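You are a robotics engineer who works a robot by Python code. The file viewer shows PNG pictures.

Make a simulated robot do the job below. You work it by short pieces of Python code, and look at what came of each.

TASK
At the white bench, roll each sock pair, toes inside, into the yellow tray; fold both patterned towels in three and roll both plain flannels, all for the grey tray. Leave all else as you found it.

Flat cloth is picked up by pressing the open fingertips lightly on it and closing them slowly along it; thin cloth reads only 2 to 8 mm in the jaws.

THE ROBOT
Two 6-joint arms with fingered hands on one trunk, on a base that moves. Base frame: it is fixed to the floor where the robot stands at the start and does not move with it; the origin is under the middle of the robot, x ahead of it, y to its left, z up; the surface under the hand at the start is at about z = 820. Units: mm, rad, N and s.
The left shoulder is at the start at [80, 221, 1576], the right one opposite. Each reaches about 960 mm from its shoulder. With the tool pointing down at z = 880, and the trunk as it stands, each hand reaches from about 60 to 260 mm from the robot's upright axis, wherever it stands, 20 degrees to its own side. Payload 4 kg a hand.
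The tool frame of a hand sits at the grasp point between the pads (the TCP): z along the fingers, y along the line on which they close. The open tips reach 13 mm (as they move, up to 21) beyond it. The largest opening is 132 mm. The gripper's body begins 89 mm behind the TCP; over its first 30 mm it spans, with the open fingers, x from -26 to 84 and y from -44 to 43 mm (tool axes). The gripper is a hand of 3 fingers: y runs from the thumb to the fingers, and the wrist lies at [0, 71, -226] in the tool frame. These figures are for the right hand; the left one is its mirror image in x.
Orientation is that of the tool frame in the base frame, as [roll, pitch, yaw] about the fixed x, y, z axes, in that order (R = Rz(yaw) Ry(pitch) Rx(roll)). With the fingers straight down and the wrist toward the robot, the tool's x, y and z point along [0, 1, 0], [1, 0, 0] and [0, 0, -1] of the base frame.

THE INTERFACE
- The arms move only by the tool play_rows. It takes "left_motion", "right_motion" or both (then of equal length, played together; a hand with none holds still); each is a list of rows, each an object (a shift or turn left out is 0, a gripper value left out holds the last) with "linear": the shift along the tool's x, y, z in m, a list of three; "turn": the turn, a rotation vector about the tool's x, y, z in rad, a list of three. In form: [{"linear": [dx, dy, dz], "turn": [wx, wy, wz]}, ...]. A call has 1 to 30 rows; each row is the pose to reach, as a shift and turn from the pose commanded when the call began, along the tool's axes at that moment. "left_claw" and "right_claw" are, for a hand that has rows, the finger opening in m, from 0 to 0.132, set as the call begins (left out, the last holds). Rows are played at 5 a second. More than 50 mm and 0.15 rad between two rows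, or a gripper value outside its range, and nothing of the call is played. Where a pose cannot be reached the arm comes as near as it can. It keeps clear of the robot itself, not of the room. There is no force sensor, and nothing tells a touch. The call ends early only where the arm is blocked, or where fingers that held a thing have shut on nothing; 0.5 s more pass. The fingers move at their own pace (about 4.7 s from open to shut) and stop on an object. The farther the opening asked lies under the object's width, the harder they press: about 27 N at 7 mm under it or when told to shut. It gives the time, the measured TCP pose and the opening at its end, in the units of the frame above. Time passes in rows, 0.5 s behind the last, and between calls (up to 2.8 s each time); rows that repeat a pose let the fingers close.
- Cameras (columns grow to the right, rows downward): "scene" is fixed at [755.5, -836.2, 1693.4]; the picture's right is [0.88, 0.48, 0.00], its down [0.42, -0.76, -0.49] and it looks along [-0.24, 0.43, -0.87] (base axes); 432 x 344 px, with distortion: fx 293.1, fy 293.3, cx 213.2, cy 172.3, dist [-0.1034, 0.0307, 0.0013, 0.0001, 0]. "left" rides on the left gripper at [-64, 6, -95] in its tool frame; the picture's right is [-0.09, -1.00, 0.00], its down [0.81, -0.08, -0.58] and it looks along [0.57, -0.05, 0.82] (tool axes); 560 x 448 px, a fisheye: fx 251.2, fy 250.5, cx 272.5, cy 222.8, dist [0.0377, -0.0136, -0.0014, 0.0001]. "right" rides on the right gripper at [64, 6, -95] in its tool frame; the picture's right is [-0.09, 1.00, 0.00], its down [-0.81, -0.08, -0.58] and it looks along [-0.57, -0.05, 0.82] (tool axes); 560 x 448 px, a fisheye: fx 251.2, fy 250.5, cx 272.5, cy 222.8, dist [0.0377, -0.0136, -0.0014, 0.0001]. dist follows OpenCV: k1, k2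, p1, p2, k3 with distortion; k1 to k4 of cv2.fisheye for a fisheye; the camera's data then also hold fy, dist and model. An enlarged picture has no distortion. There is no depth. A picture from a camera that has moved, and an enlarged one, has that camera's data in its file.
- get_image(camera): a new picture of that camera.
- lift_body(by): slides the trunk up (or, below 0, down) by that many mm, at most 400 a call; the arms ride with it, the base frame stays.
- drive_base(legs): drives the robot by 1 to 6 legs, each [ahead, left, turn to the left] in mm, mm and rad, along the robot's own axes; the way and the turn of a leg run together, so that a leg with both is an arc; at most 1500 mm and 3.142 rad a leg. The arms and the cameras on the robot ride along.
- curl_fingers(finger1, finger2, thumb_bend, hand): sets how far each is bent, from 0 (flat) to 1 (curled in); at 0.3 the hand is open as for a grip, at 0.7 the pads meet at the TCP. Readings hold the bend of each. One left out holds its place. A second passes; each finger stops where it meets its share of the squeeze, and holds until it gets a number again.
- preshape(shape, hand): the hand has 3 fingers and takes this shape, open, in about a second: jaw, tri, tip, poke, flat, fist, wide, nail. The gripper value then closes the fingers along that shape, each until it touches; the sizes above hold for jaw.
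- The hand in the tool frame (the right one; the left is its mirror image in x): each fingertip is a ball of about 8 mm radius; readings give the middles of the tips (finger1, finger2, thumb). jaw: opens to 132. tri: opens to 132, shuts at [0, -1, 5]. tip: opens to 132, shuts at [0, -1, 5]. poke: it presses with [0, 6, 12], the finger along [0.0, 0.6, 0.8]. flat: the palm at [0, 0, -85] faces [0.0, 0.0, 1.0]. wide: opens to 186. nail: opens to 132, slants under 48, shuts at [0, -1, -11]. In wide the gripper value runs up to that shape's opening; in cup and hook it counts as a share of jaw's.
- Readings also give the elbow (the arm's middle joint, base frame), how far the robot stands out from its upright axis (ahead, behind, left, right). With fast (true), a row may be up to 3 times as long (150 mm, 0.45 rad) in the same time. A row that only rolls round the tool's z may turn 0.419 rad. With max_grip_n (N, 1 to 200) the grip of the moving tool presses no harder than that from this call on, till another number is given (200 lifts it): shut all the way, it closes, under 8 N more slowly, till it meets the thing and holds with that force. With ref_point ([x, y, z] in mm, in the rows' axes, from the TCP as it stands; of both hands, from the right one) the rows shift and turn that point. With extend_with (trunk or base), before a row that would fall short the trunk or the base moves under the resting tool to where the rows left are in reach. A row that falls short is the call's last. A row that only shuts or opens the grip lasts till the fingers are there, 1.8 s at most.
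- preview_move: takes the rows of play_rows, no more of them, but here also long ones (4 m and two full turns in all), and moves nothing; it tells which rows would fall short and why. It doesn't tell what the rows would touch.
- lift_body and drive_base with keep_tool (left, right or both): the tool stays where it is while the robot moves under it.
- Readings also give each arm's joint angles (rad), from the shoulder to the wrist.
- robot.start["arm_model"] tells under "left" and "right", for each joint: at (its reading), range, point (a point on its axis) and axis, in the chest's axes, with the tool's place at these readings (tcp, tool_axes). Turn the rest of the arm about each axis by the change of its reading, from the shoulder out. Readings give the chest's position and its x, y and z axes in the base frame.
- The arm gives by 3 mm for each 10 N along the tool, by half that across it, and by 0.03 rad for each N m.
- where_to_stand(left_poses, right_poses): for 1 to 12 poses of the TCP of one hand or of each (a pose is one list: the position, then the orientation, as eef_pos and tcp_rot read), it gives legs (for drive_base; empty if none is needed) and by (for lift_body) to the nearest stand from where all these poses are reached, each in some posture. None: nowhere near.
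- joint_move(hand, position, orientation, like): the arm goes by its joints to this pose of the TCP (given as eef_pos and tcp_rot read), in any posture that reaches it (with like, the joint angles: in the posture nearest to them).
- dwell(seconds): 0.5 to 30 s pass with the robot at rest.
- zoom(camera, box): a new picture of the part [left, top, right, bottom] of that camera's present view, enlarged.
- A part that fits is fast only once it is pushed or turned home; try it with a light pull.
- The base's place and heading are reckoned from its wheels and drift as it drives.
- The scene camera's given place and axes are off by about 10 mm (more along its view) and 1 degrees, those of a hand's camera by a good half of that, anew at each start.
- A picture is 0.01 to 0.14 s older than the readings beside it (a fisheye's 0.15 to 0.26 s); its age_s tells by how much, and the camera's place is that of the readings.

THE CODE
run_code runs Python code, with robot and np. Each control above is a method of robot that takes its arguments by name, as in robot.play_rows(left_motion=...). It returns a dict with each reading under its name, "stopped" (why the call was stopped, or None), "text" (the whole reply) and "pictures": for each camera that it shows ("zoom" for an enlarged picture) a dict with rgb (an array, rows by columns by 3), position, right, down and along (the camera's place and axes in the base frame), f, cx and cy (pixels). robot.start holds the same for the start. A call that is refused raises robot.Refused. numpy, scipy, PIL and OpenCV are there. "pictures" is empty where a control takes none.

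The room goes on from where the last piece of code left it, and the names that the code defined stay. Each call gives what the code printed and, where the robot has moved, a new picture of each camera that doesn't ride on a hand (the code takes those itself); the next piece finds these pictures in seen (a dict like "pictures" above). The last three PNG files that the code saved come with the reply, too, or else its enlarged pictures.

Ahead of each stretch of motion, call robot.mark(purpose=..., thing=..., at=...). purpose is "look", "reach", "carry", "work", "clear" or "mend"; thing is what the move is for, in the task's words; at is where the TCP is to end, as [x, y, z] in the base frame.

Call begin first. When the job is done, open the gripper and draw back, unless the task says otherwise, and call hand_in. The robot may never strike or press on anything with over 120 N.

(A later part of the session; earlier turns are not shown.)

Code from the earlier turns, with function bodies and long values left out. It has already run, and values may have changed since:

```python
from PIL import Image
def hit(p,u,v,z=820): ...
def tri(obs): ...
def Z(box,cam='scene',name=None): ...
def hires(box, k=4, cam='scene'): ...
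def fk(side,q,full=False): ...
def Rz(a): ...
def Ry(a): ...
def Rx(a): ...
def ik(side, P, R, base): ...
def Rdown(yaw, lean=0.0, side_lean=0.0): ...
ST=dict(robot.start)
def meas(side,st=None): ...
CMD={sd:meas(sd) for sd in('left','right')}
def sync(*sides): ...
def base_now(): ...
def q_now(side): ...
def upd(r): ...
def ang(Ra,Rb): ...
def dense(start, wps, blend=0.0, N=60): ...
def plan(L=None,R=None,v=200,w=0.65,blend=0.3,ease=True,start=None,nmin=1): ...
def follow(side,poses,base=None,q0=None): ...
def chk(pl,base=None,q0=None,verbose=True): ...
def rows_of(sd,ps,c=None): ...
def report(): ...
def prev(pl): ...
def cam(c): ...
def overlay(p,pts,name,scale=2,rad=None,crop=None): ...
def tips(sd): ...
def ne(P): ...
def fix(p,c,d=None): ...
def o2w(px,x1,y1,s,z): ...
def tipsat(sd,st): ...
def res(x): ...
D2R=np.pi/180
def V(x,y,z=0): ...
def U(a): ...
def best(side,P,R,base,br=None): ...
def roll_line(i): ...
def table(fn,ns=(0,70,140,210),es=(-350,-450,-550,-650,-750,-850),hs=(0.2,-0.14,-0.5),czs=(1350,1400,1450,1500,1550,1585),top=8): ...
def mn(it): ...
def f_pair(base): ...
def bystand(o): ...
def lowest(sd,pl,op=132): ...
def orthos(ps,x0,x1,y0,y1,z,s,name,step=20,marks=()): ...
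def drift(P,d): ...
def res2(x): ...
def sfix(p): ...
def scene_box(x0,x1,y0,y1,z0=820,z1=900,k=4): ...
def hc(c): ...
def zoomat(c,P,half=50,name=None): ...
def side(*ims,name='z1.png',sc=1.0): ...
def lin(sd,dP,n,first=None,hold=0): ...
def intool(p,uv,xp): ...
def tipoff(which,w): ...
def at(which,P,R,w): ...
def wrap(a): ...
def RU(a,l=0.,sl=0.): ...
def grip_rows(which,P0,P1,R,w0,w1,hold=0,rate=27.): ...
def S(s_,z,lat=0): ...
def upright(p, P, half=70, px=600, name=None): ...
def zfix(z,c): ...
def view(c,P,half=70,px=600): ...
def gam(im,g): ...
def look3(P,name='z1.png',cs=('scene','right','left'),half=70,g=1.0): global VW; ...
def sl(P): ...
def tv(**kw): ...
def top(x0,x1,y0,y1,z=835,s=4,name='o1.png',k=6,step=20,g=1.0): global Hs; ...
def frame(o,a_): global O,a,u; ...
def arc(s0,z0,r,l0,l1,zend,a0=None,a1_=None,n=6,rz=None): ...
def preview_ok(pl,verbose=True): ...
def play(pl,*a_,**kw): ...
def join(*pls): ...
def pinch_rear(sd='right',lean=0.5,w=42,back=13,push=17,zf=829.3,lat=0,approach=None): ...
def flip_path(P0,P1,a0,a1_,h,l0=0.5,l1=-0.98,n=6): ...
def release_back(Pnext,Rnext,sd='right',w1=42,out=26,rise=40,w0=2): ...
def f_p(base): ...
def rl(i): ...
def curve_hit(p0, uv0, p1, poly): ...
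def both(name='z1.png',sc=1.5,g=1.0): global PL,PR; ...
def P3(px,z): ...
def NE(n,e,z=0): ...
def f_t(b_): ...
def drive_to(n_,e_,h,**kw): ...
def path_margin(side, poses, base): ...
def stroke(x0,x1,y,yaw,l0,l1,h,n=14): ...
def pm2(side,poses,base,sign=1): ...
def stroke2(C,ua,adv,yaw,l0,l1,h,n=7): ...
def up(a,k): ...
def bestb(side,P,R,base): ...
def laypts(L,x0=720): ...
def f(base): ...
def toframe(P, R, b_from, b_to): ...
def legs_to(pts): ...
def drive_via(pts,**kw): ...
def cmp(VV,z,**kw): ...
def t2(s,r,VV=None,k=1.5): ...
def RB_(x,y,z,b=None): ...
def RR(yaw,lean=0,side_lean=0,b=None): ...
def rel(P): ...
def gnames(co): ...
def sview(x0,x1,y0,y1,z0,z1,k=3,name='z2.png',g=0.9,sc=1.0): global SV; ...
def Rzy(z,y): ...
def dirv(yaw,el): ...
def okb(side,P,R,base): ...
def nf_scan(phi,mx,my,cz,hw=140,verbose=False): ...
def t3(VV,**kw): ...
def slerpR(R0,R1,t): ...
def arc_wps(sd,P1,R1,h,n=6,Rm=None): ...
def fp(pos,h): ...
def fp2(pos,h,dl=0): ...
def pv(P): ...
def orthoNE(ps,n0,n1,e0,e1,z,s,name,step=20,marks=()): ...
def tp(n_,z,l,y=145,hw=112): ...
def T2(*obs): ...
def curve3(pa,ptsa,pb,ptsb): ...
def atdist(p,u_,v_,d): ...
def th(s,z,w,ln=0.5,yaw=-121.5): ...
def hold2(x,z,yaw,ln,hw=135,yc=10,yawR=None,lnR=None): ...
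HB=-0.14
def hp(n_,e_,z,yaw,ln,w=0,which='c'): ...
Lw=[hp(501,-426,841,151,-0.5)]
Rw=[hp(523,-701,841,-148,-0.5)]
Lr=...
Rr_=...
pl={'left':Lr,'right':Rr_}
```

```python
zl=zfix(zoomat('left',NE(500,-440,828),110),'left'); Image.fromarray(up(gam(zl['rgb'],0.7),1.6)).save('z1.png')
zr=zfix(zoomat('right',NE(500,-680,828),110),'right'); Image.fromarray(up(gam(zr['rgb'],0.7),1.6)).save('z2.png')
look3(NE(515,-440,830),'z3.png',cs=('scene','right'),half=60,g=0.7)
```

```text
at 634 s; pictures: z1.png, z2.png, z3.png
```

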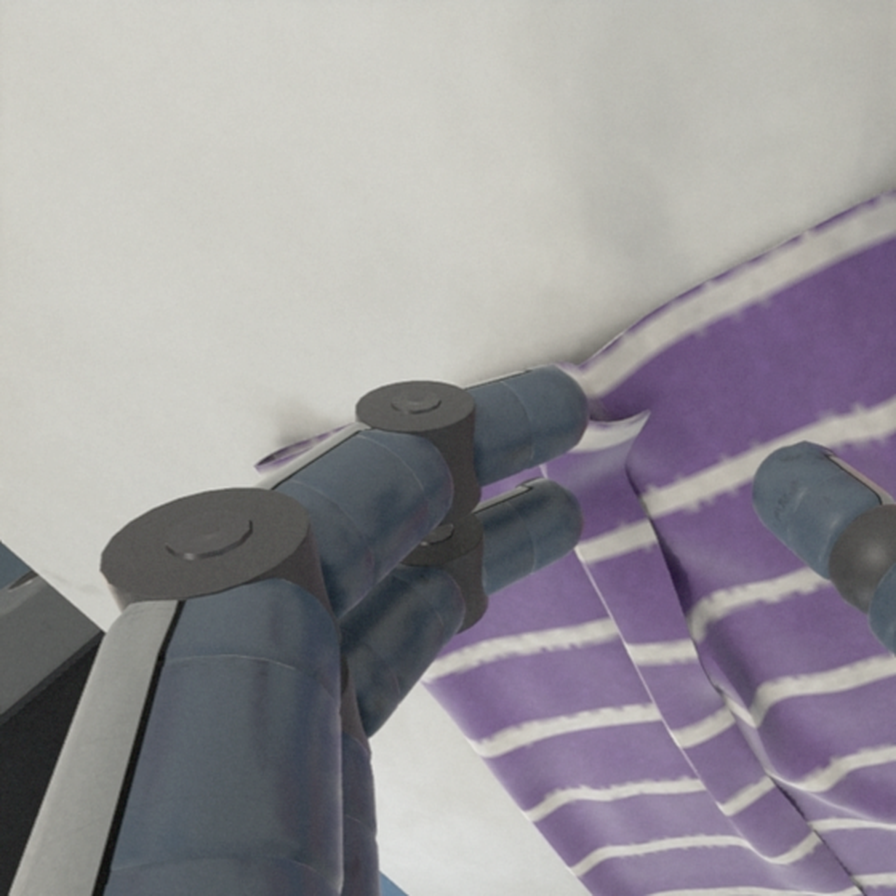

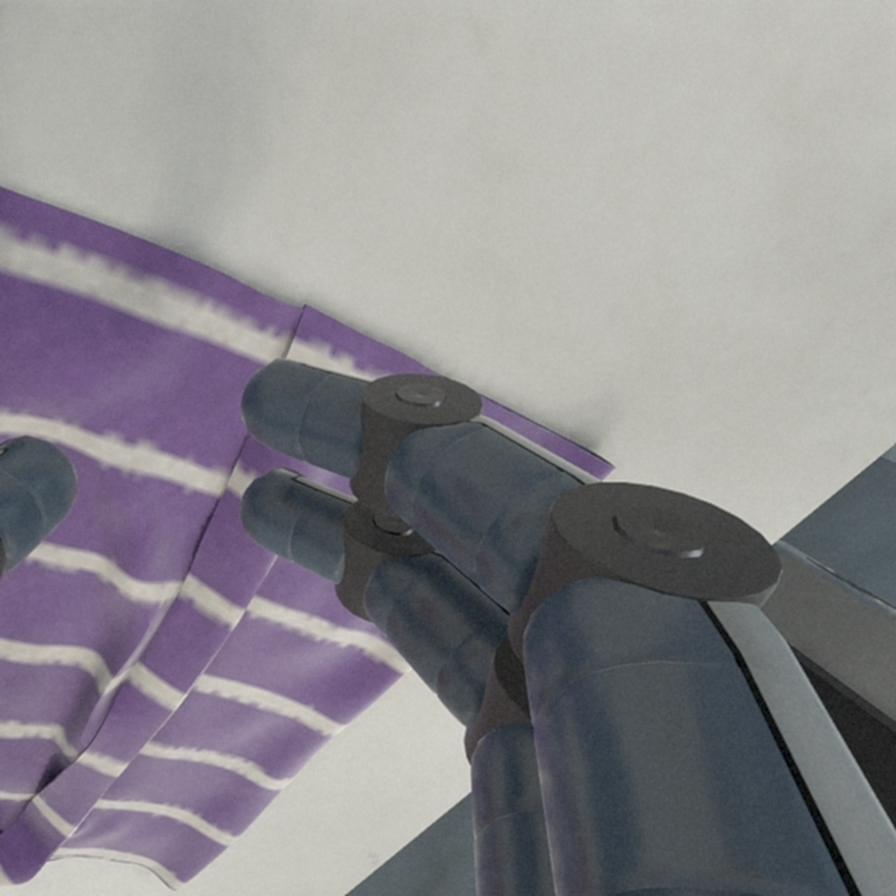

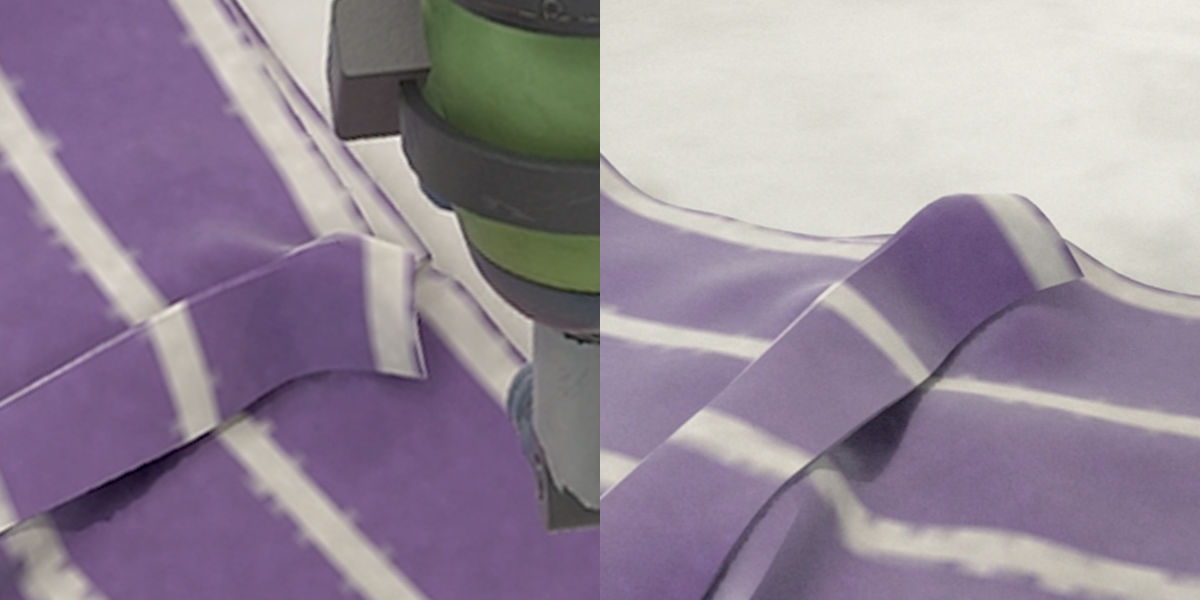

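```python
look3(NE(640,-415,826),'z1.png',cs=('scene','left'),half=50,g=0.7); VL=VW
look3(NE(670,-695,826),'z2.png',cs=('scene','right'),half=50,g=0.7); VR=VW
for cz in (1500,1485,1470):
    b_=(*ST['robot x, y, heading'],cz)
    print(cz,'%.2f %.2f'%(bestb('left',NE(616,-425,833.4),Rdown(154*D2R+HB),b_),bestb('right',NE(653,-688,833.4),Rdown(-150*D2R+HB),b_)))
```

```text
1500 0.42 0.43
1485 0.39 0.40
1470 0.37 0.37
at 634 s; pictures: z1.png, z2.png
```

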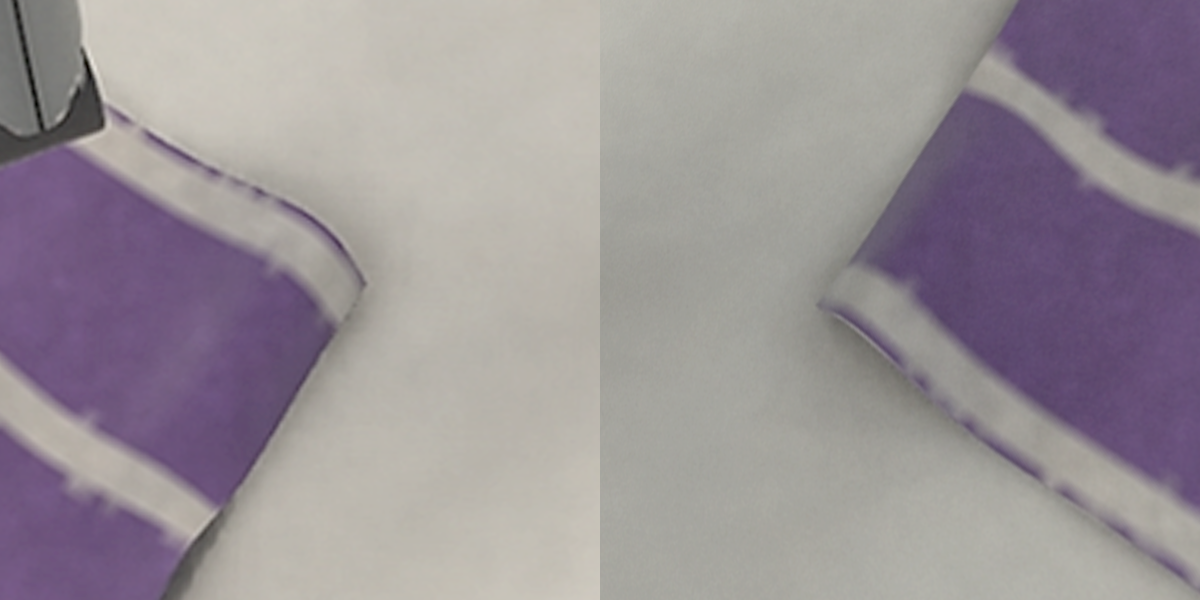

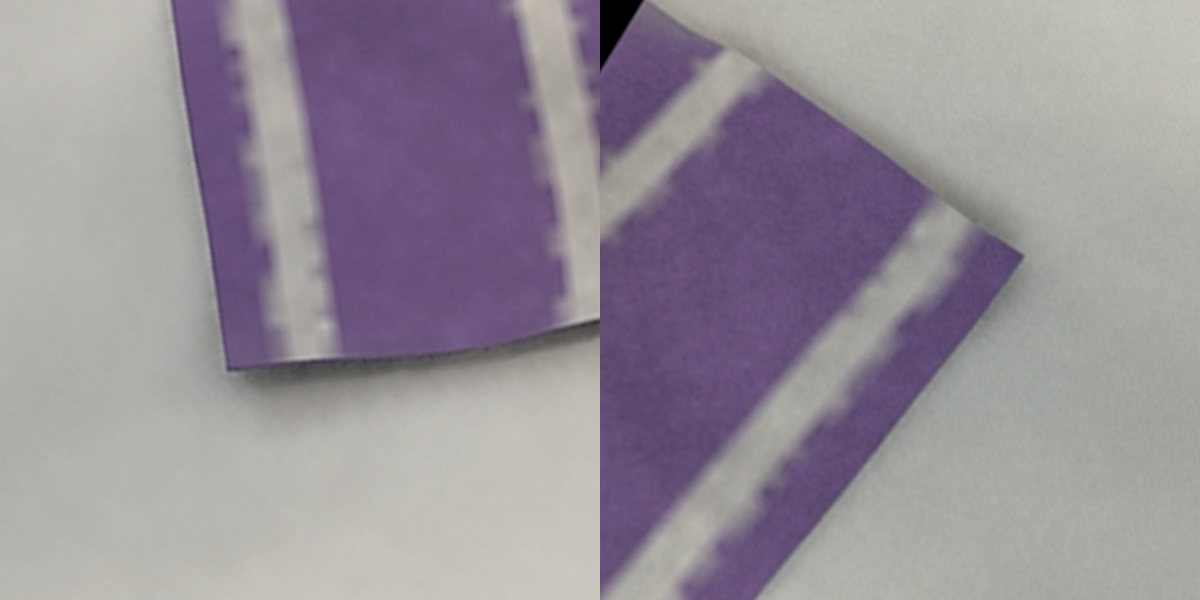

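```python
for VV,kw in ((VR,dict(scene=(227,371),right=(1024,256))),(VL,dict(scene=(366,283),left=(817,305)))):
    X,e_=t3(VV,**kw); print(ne(X),X[2],e_)
    for z in (822,830):
        print('   ',z,[ne(hit(VV[c],uv[0]%600,uv[1],z)) for c,uv in kw.items()])
print('L side',ne(hit(VL['left'],500,525,826)),'R side',ne(hit(VR['right'],280,440,824)))
```

```text
[ 685. -707.] 841.0 [0.2 0.2]
    822 [array([ 681., -708.]), array([ 692., -704.])]
    830 [array([ 683., -708.]), array([ 689., -705.])]
[ 648. -406.] 828.5 [1.2 1.2]
    822 [array([ 646., -404.]), array([ 651., -406.])]
    830 [array([ 648., -407.]), array([ 649., -405.])]
L side [ 592. -407.] R side [ 651. -709.]
at 634 s; pictures: none, as the robot has not moved
```

```python
RLp=Rdown(154*D2R+HB); RRp=Rdown(-151*D2R+HB)
PLp_=NE(622,-428,833.4); PRp_=NE(656,-688,833.9)
robot.mark(purpose='reach',thing='purple striped towel',at=[float(x) for x in PLp_])
pl=plan(L=[(PLp_+V(0,0,32),RLp),(PLp_,RLp)],R=[(PRp_+V(0,0,32),RRp),(PRp_,RRp)],v=85); chk(pl); play(pl)
robot.mark(purpose='work',thing='purple striped towel',at=[float(x) for x in PLp_])
play({'left':[(PLp_,RLp)]*3,'right':[(PRp_,RRp)]*3},lc=0,rc=0)
both('z3.png',0.75)
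sview(230,680,-860,-440,820,900,k=3,name='z1.png',g=0.7,sc=1.2)
orthoNE([SV],300,720,-790,-350,824,2,'z2.png')
```

```text
left rows 9 min margin 0.32 at 0 [-0.08  0.19  1.46  0.24 -1.15  2.68] end [-0.07  0.29  1.12  0.36 -0.78  2.58] max dq 0.07 elbow zmin 1141
right rows 9 min margin 0.26 at 0 [-0.2   0.28  1.34  0.2  -1.11  2.75] end [-0.17  0.43  0.9   0.34 -0.69  2.61] max dq 0.08 elbow zmin 1152
  left [ 556.9 -510.8  835.7] err [ 0.5 -0.4  2.3] 0.005 w 30.5 q [-0.07  0.29  1.12  0.35 -0.79  2.57] |  right [ 553.8 -772.1  835.2] err [-0.1  0.5  1.3] 0.003 w 31.0 q [-0.16  0.42  0.92  0.34 -0.7   2.62] | t 636.5
  left [ 557.5 -511.6  835. ] err [ 1.1 -1.2  1.6] 0.005 w 0.0 q [-0.07  0.29  1.12  0.36 -0.78  2.57] |  right [ 555.  -771.9  835.6] err [1.1 0.7 1.7] 0.005 w 0.0 q [-0.16  0.42  0.92  0.34 -0.7   2.62] | t 639.3
(616, 663, 3)
at 639 s; pictures: scene, z3.png, z1.png, z2.png
```

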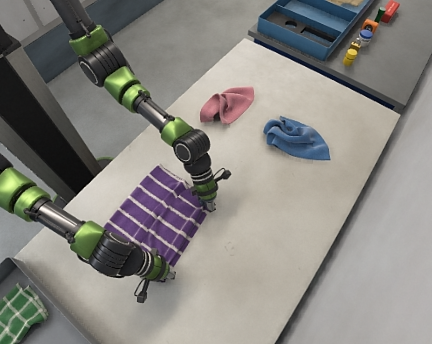

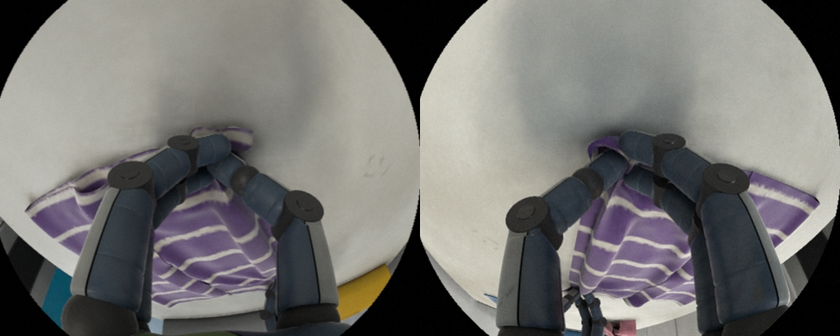

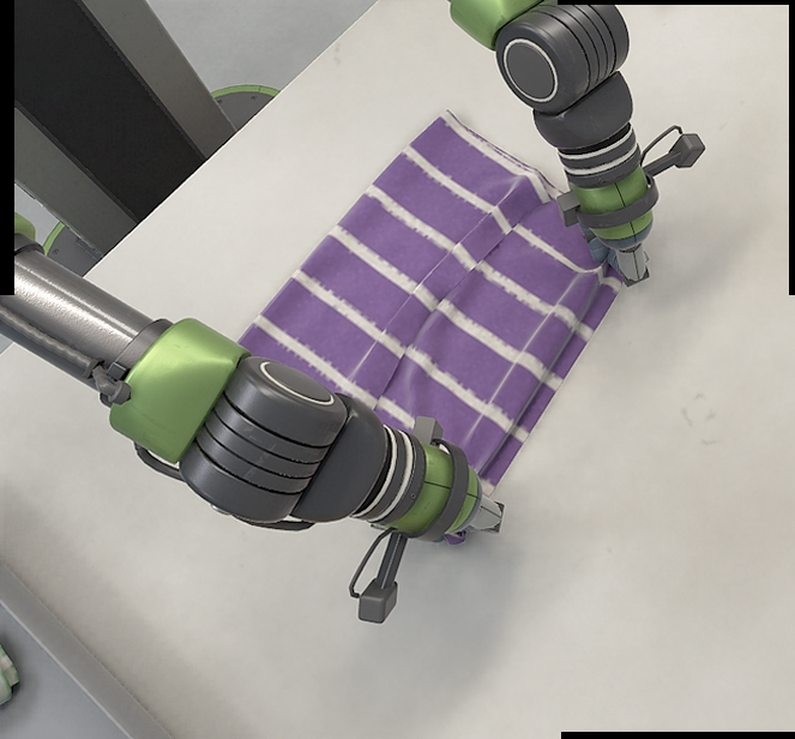

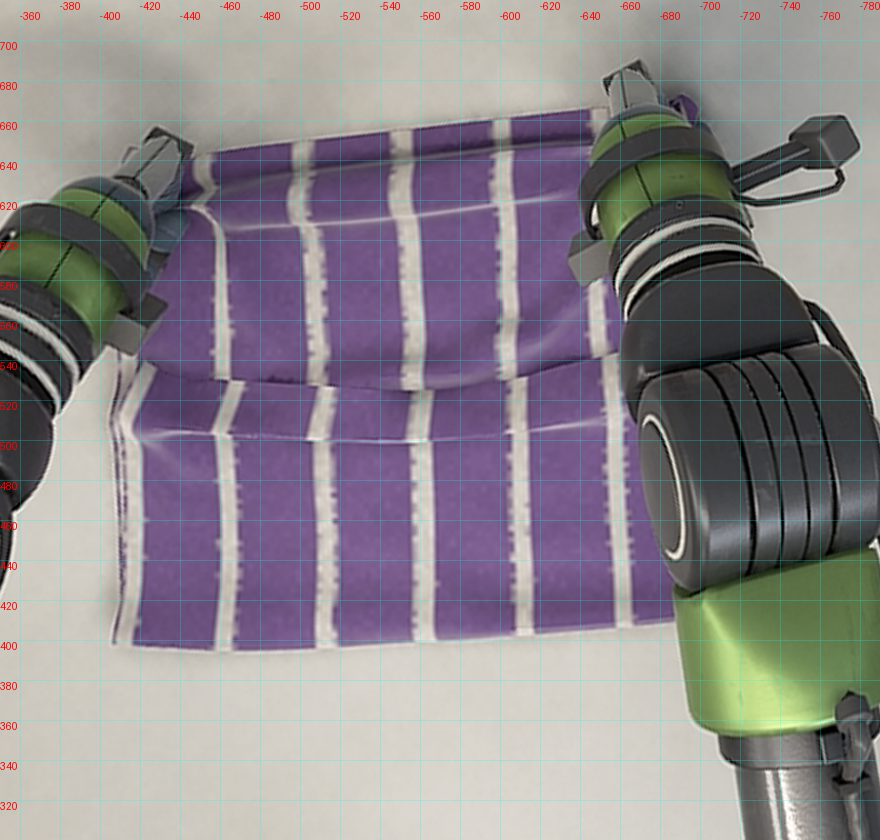

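```python
prof=[(80,68,0.08),(28,120,0.2),(-22,113,0.32),(-72,68,0.44),(-107,31,0.5)]
Lw=[hp(541+dn-(6 if dn>50 else 0),-428-6*i/4,821+h,152,ln) for i,(dn,h,ln) in enumerate(prof)]
Rw=[hp(557+dn+(4 if dn>50 else 0),-689-7*i/4,821+h,-149,ln) for i,(dn,h,ln) in enumerate(prof)]
robot.mark(purpose='work',thing='purple striped towel',at=[float(x) for x in Lw[-1][0]])
pl=plan(L=Lw,R=Rw,v=115); chk(pl)
print(np.round([np.linalg.norm((a_[0]+a_[1]@V(0,0,5))-(b_[0]+b_[1]@V(0,0,5))) for a_,b_ in zip(pl['left'],pl['right'])]))
play(pl)
both('z3.png',0.75)
sview(230,680,-860,-440,820,900,k=3,name='z1.png',g=0.7,sc=1.2)
orthoNE([SV],300,720,-790,-350,826,2,'z2.png')
```

```text
left rows 16 min margin 0.43 at 0 [-0.06  0.28  1.14  0.36 -0.79  2.57] end [ 0.07 -0.43  1.75  1.27 -0.55  1.69] max dq 0.16 elbow zmin 1124
right rows 16 min margin 0.36 at 6 [-0.14  0.08  1.65  0.38 -0.92  2.64] end [-0.11 -0.38  1.71  1.2  -0.43  1.81] max dq 0.17 elbow zmin 1124
[262. 262. 262. 262. 262. 262. 262. 262. 262. 262. 262. 262. 262. 262. 262. 262.]
  left [ 367.2 -489.4  855.9] err [-0.2 -0.6 -0.5] 0.002 w 0.0 q [ 0.07 -0.43  1.74  1.28 -0.55  1.68] |  right [ 346.2 -752.5  855.4] err [-0.3  0.3 -1. ] 0.002 w 0.0 q [-0.11 -0.39  1.71  1.21 -0.42  1.8 ] | t 643.5
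(616, 663, 3)
at 644 s; pictures: scene, z3.png, z1.png, z2.png
```

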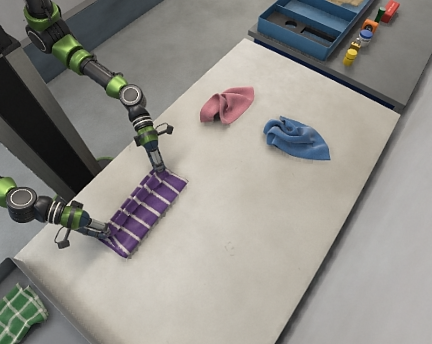

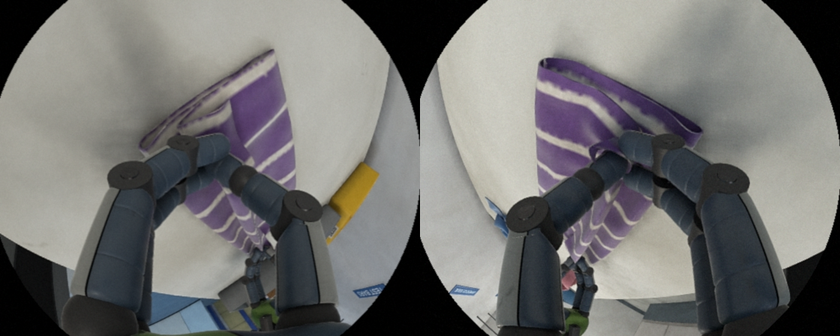

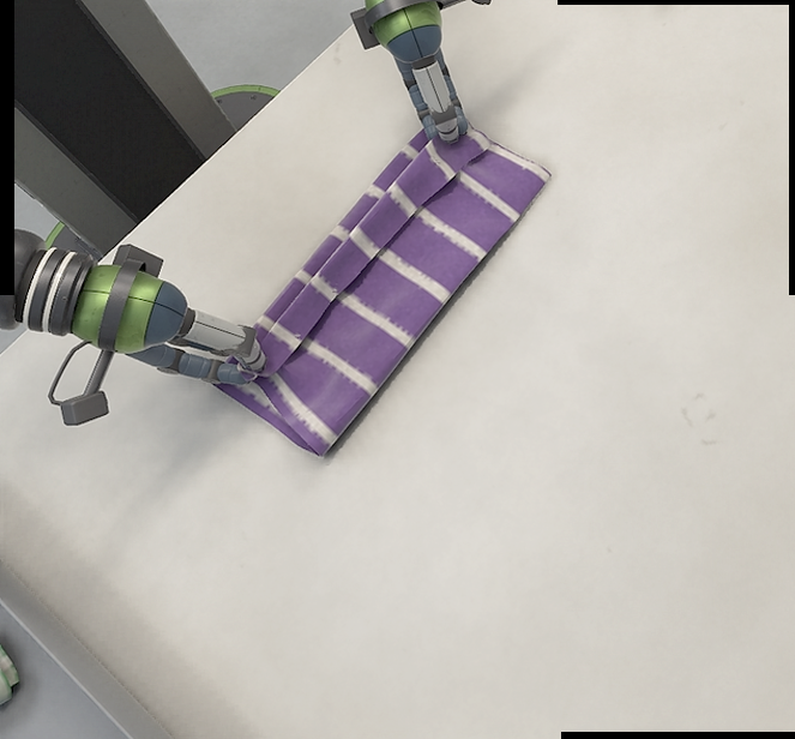

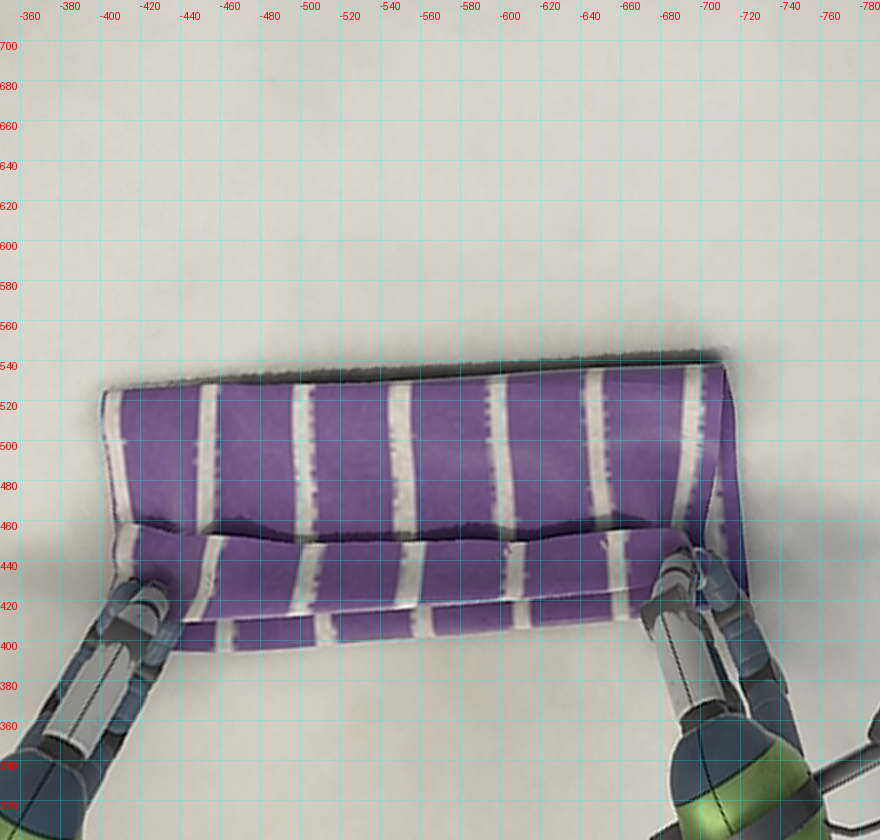

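```python
robot.mark(purpose='clear',thing='purple striped towel',at=[float(x) for x in NE(505,-445,895)])
pl=plan(L=[hp(441,-434,847,152,0.5)],R=[hp(456,-697,847,-149,0.5)],v=40); play(pl,quiet=True)
prof=[(0,849,0.5),(-1,853,0.5),(-2,858,0.5),(-2,865,0.48),(1,875,0.42),(12,886,0.32),(30,894,0.18),(48,897,0.05),(60,897,-0.05),(64,897,-0.08)]
Lr=[hp(441+dn,-434-max(0,dn)*0.15,z,152,ln) for dn,z,ln in prof]; Rr_=[hp(456+dn*0.95,-697+max(0,dn)*0.35,z,-149,ln) for dn,z,ln in prof]
pl={'left':Lr,'right':Rr_}; chk(pl); play(pl,lc=34,rc=34)
sview(230,680,-860,-440,820,900,k=3,name='z1.png',g=0.7,sc=1.2)
both('z3.png',0.75)
orthoNE([SV],300,720,-790,-350,826,2,'z2.png')
```

```text
left rows 10 min margin 0.25 at 9 [-0.14 -0.    1.7   0.22 -1.12  2.75] end [-0.14 -0.    1.7   0.22 -1.12  2.75] max dq 0.28 elbow zmin 1124
right rows 10 min margin 0.16 at 9 [-0.27  0.06  1.63  0.18 -1.1   2.84] end [-0.27  0.06  1.63  0.18 -1.1   2.84] max dq 0.27 elbow zmin 1124
  left [ 437.8 -510.   901.8] err [-0.9 -0.2 -0.2] 0.004 w 34.8 q [-0.14 -0.01  1.71  0.23 -1.13  2.74] |  right [ 418.  -739.6  901.5] err [-0.3  0.2 -0.5] 0.003 w 35.5 q [-0.27  0.04  1.65  0.17 -1.1   2.85] | t 647.4
(616, 663, 3)
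at 647 s; pictures: scene, z1.png, z3.png, z2.png
```

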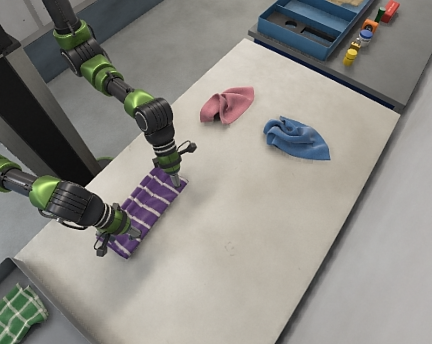

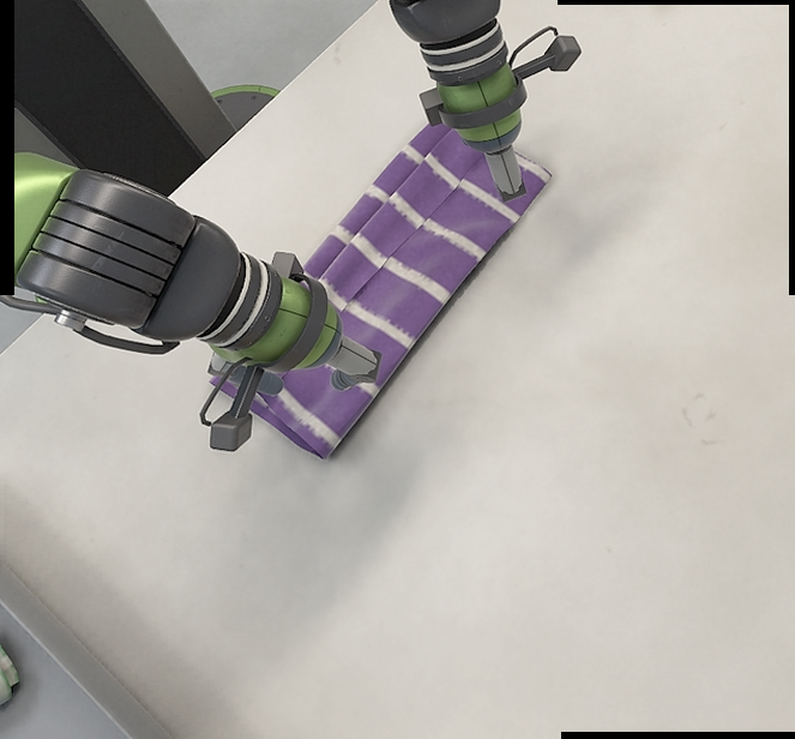

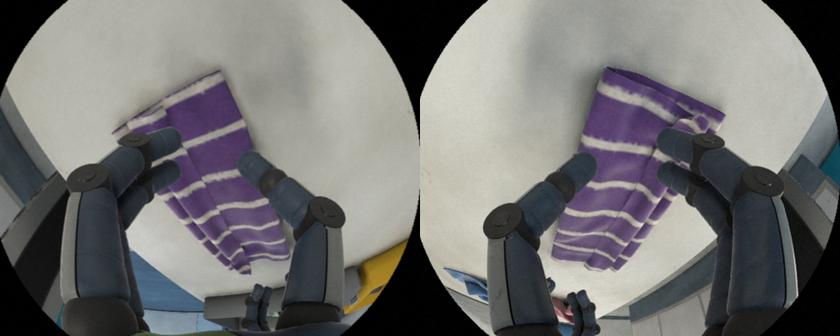

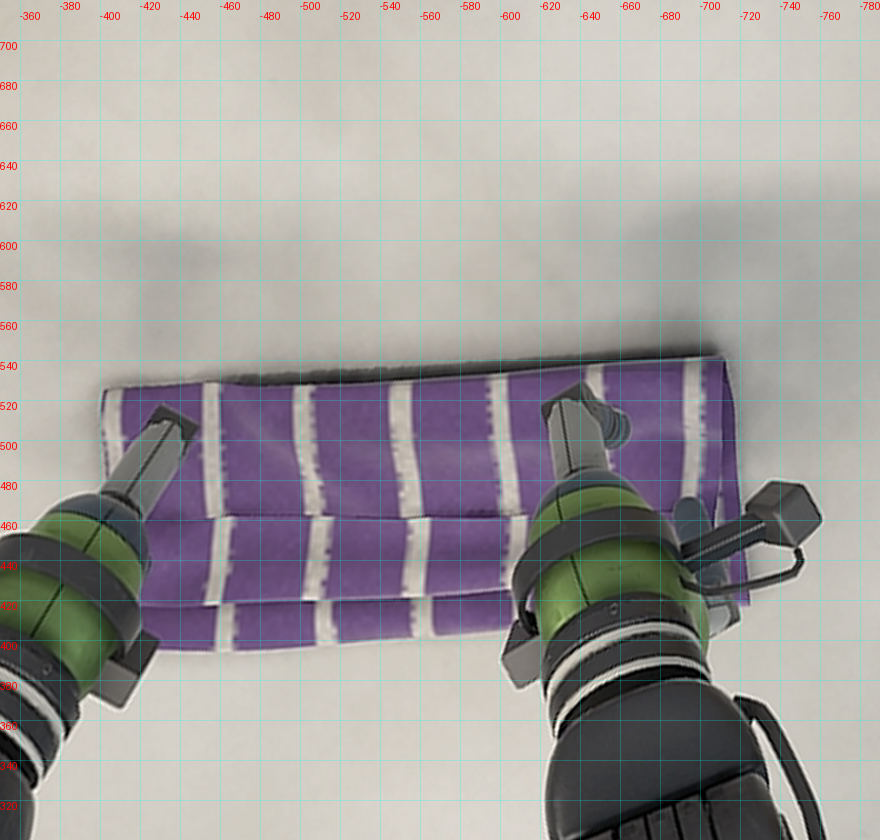

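```python
look3(NE(528,-455,832),'z1.png',half=60,g=0.7); VL=VW
look3(NE(538,-665,832),'z2.png',half=60,g=0.7); VR=VW
```

```text
at 647 s; pictures: z1.png, z2.png
```

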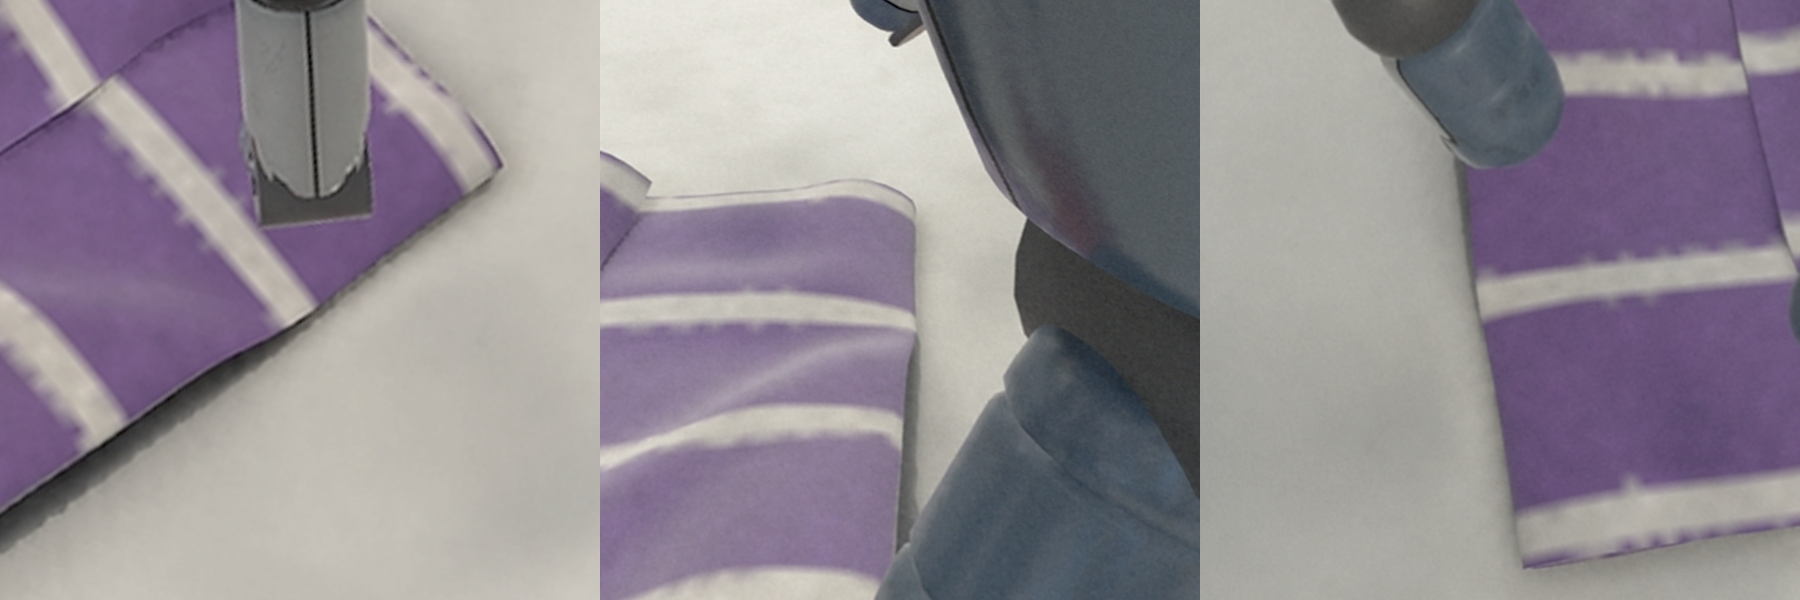

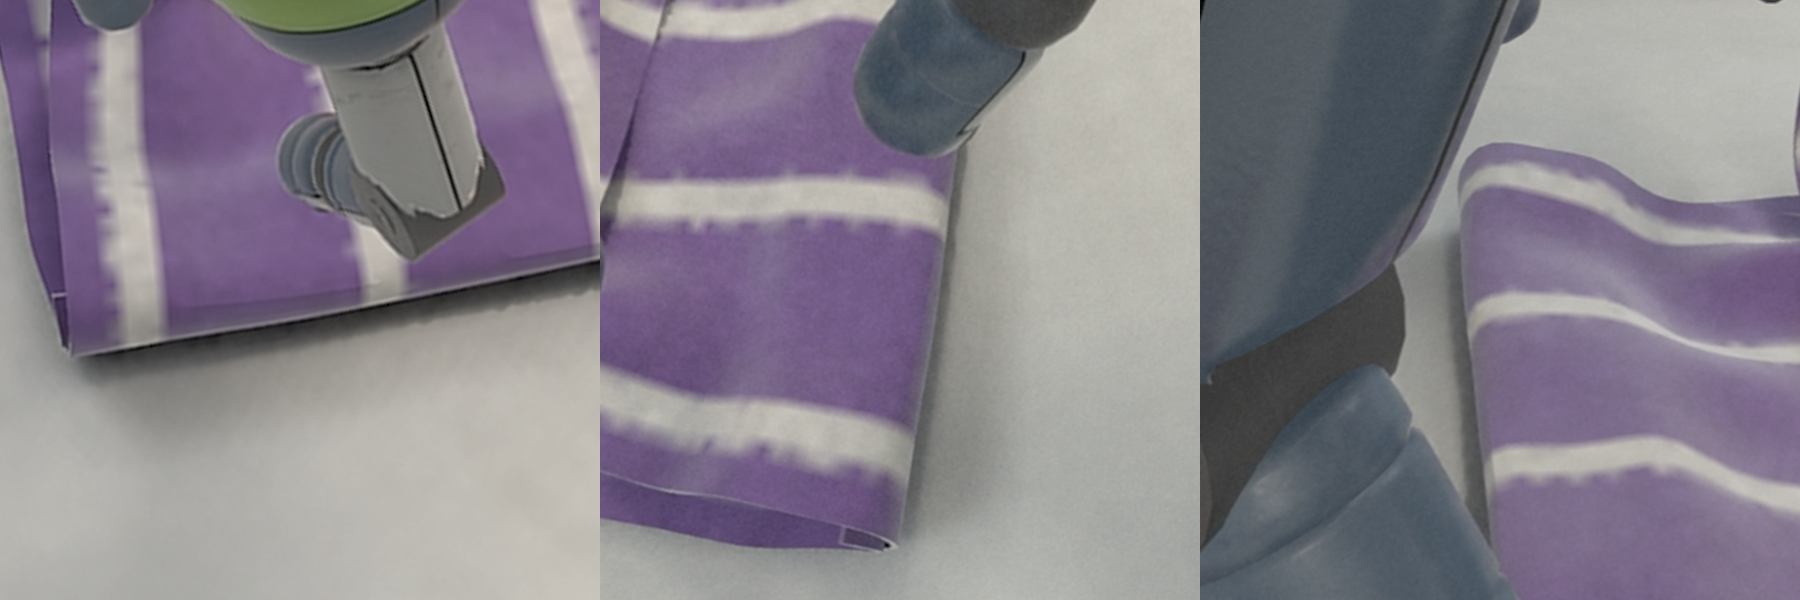

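```python
for VV,kw in ((VL,dict(scene=(298,315),right=(914,323),left=(1480,302))),(VL,dict(right=(914,323),left=(1480,302))),(VL,dict(scene=(502,167),left=(1523,568))),(VL,dict(scene=(108,432),right=(900,432))),(VR,dict(scene=(385,296),right=(940,215),left=(1472,325))),(VR,dict(right=(940,215),left=(1472,325))),(VR,dict(right=(908,457),left=(1462,195)))):
    X,e_=t3(VV,**kw); print(ne(X),X[2],e_)
```

```text
[ 531. -457.] 828.3 [1.5 0.7 1.1]
[ 532. -457.] 827.6 [0.4 0.4]
[ 528. -404.] 831.1 [0.4 0.4]
[ 532. -504.] 834.8 [1.1 1.1]
[ 542. -648.] 837.2 [1.  0.3 0.9]
[ 543. -647.] 836.9 [0.4 0.4]
[ 547. -696.] 839.3 [0.3 0.3]
at 647 s; pictures: none, as the robot has not moved
```

```python
RLc=Rdown(152*D2R+HB,-0.08); RRc=Rdown(-149*D2R+HB,-0.08)
FL=NE(501,-452,833.0); FR=NE(514,-674,833.4)
robot.mark(purpose='reach',thing='purple striped towel',at=[float(x) for x in at('f',FL,RLc,0)[0]])
pl=plan(L=[at('f',FL+V(0,0,28),RLc,34),at('f',FL,RLc,34)],R=[at('f',FR+V(0,0,28),RRc,34),at('f',FR,RRc,34)],v=80); chk(pl); play(pl)
pl={'left':grip_rows('f',FL,FL-V(0,0,1),RLc,34,0,hold=1),'right':grip_rows('f',FR,FR-V(0,0,1),RRc,34,0,hold=1)}
play(pl,lc=0,rc=0)
both('z3.png',0.75)
sview(230,680,-860,-440,820,900,k=3,name='z1.png',g=0.7,sc=1.2)
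```

```text
left rows 8 min margin 0.23 at 3 [-0.17  0.04  1.57  0.21 -1.02  2.77] end [-0.18  0.06  1.43  0.22 -0.92  2.75] max dq 0.06 elbow zmin 1126
right rows 8 min margin 0.16 at 0 [-0.27  0.06  1.63  0.18 -1.09  2.84] end [-0.29  0.13  1.36  0.19 -0.89  2.82] max dq 0.06 elbow zmin 1129
  left [ 453.8 -532.5  837. ] err [ 0.1 -0.3  1. ] 0.006 w 34.8 q [-0.18  0.06  1.44  0.23 -0.92  2.74] |  right [ 439.5 -728.4  836.5] err [1.  0.7 0.1] 0.003 w 35.5 q [-0.29  0.12  1.37  0.18 -0.89  2.83] | t 649.3
  left [ 440.3 -523.7  837.8] err [ 0.3 -1.4  1.5] 0.006 w 1.0 q [-0.17  0.02  1.49  0.24 -0.93  2.73] |  right [ 423.  -735.2  837.3] err [0.1 0.5 0.6] 0.002 w 1.4 q [-0.28  0.08  1.42  0.18 -0.9   2.82] | t 651.5
(616, 663, 3)
at 652 s; pictures: scene, z3.png, z1.png
```

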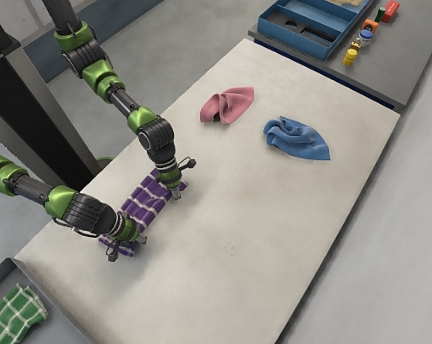

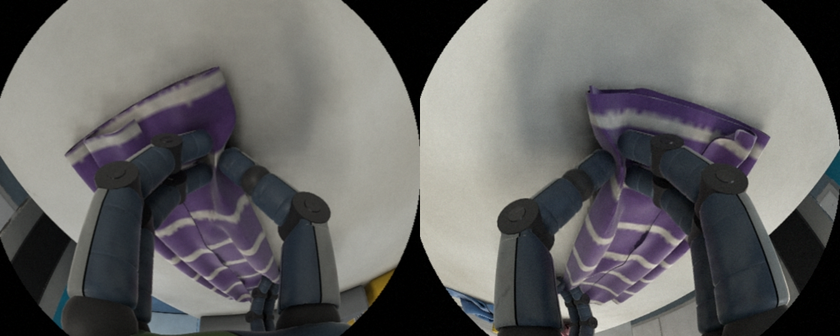

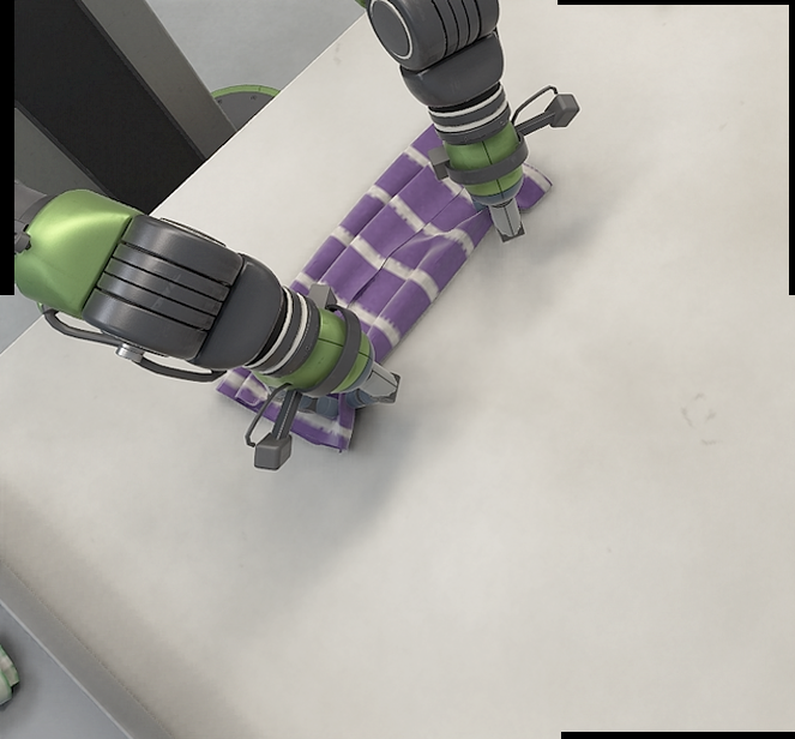

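```python
robot.mark(purpose='carry',thing='purple striped towel',at=[float(x) for x in NE(600,-1020,850)])
l0=CMD['left'][0]; r0=CMD['right'][0]
W=[hold2(490,930,148,0.0,hw=106.5,yc=18),hold2(545,1085,145,0.15,hw=107,yc=0)]
pl=plan(L=[w[0] for w in W],R=[w[1] for w in W],v=150); chk(pl)
print(np.round([np.linalg.norm((a_[0]+a_[1]@V(0,0,5))-(b_[0]+b_[1]@V(0,0,5))) for a_,b_ in zip(pl['left'],pl['right'])]))
play(pl)
both('z3.png',0.75)
sview(380,600,-850,-470,900,1100,k=3,name='z1.png',g=0.7,sc=1.2)
```

```text
left rows 12 min margin 0.25 at 11 [-0.13  0.13  2.06  0.36 -1.41  2.75] end [-0.13  0.13  2.06  0.36 -1.41  2.75] max dq 0.10 elbow zmin 1125
right rows 12 min margin 0.18 at 3 [-0.27 -0.01  1.73  0.2  -1.07  2.82] end [-0.14  0.13  2.06  0.35 -1.41  2.76] max dq 0.11 elbow zmin 1125
[214. 214. 214. 213. 213. 213. 213. 214. 214. 214. 214. 214.]
  left [ 478.6 -550.2 1090.4] err [ 0.1 -0.9  0.5] 0.002 w 2.2 q [-0.14  0.12  2.07  0.35 -1.42  2.75] |  right [ 449.8 -761.2 1089.2] err [ 0.7  1.  -0.7] 0.003 w 1.7 q [-0.15  0.12  2.08  0.34 -1.41  2.77] | t 654.9
(592, 553, 3)
at 655 s; pictures: scene, z3.png, z1.png
```

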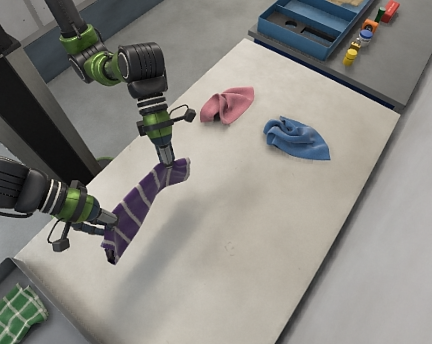

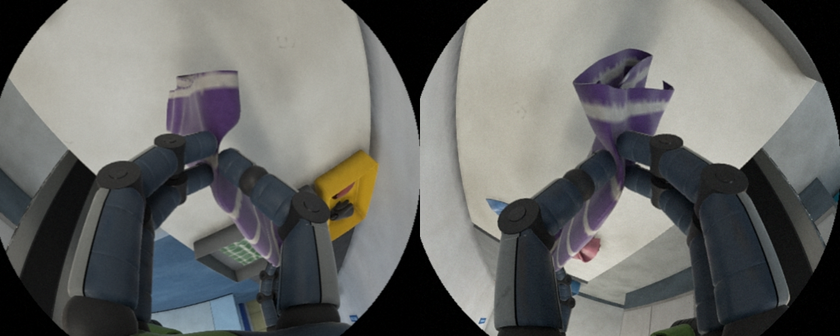

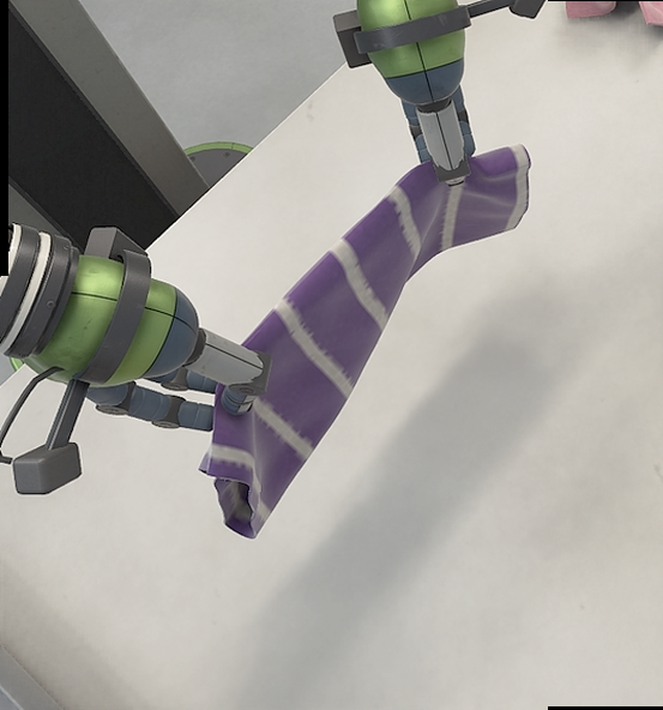

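```python
zr=zfix(zoomat('right',RB_(540,-155,1020),60),'right'); zl=zfix(zoomat('left',RB_(545,155,1020),60),'left')
side(up(gam(zl['rgb'],0.6),1.3),up(gam(zr['rgb'],0.6),1.3),name='z1.png')
zr=zfix(zoomat('right',RB_(535,40,1000),70),'right'); zl=zfix(zoomat('left',RB_(535,-40,1000),70),'left')
side(up(gam(zl['rgb'],0.6),1.3),up(gam(zr['rgb'],0.6),1.3),name='z2.png')
```

```text
at 655 s; pictures: z1.png, z2.png
```

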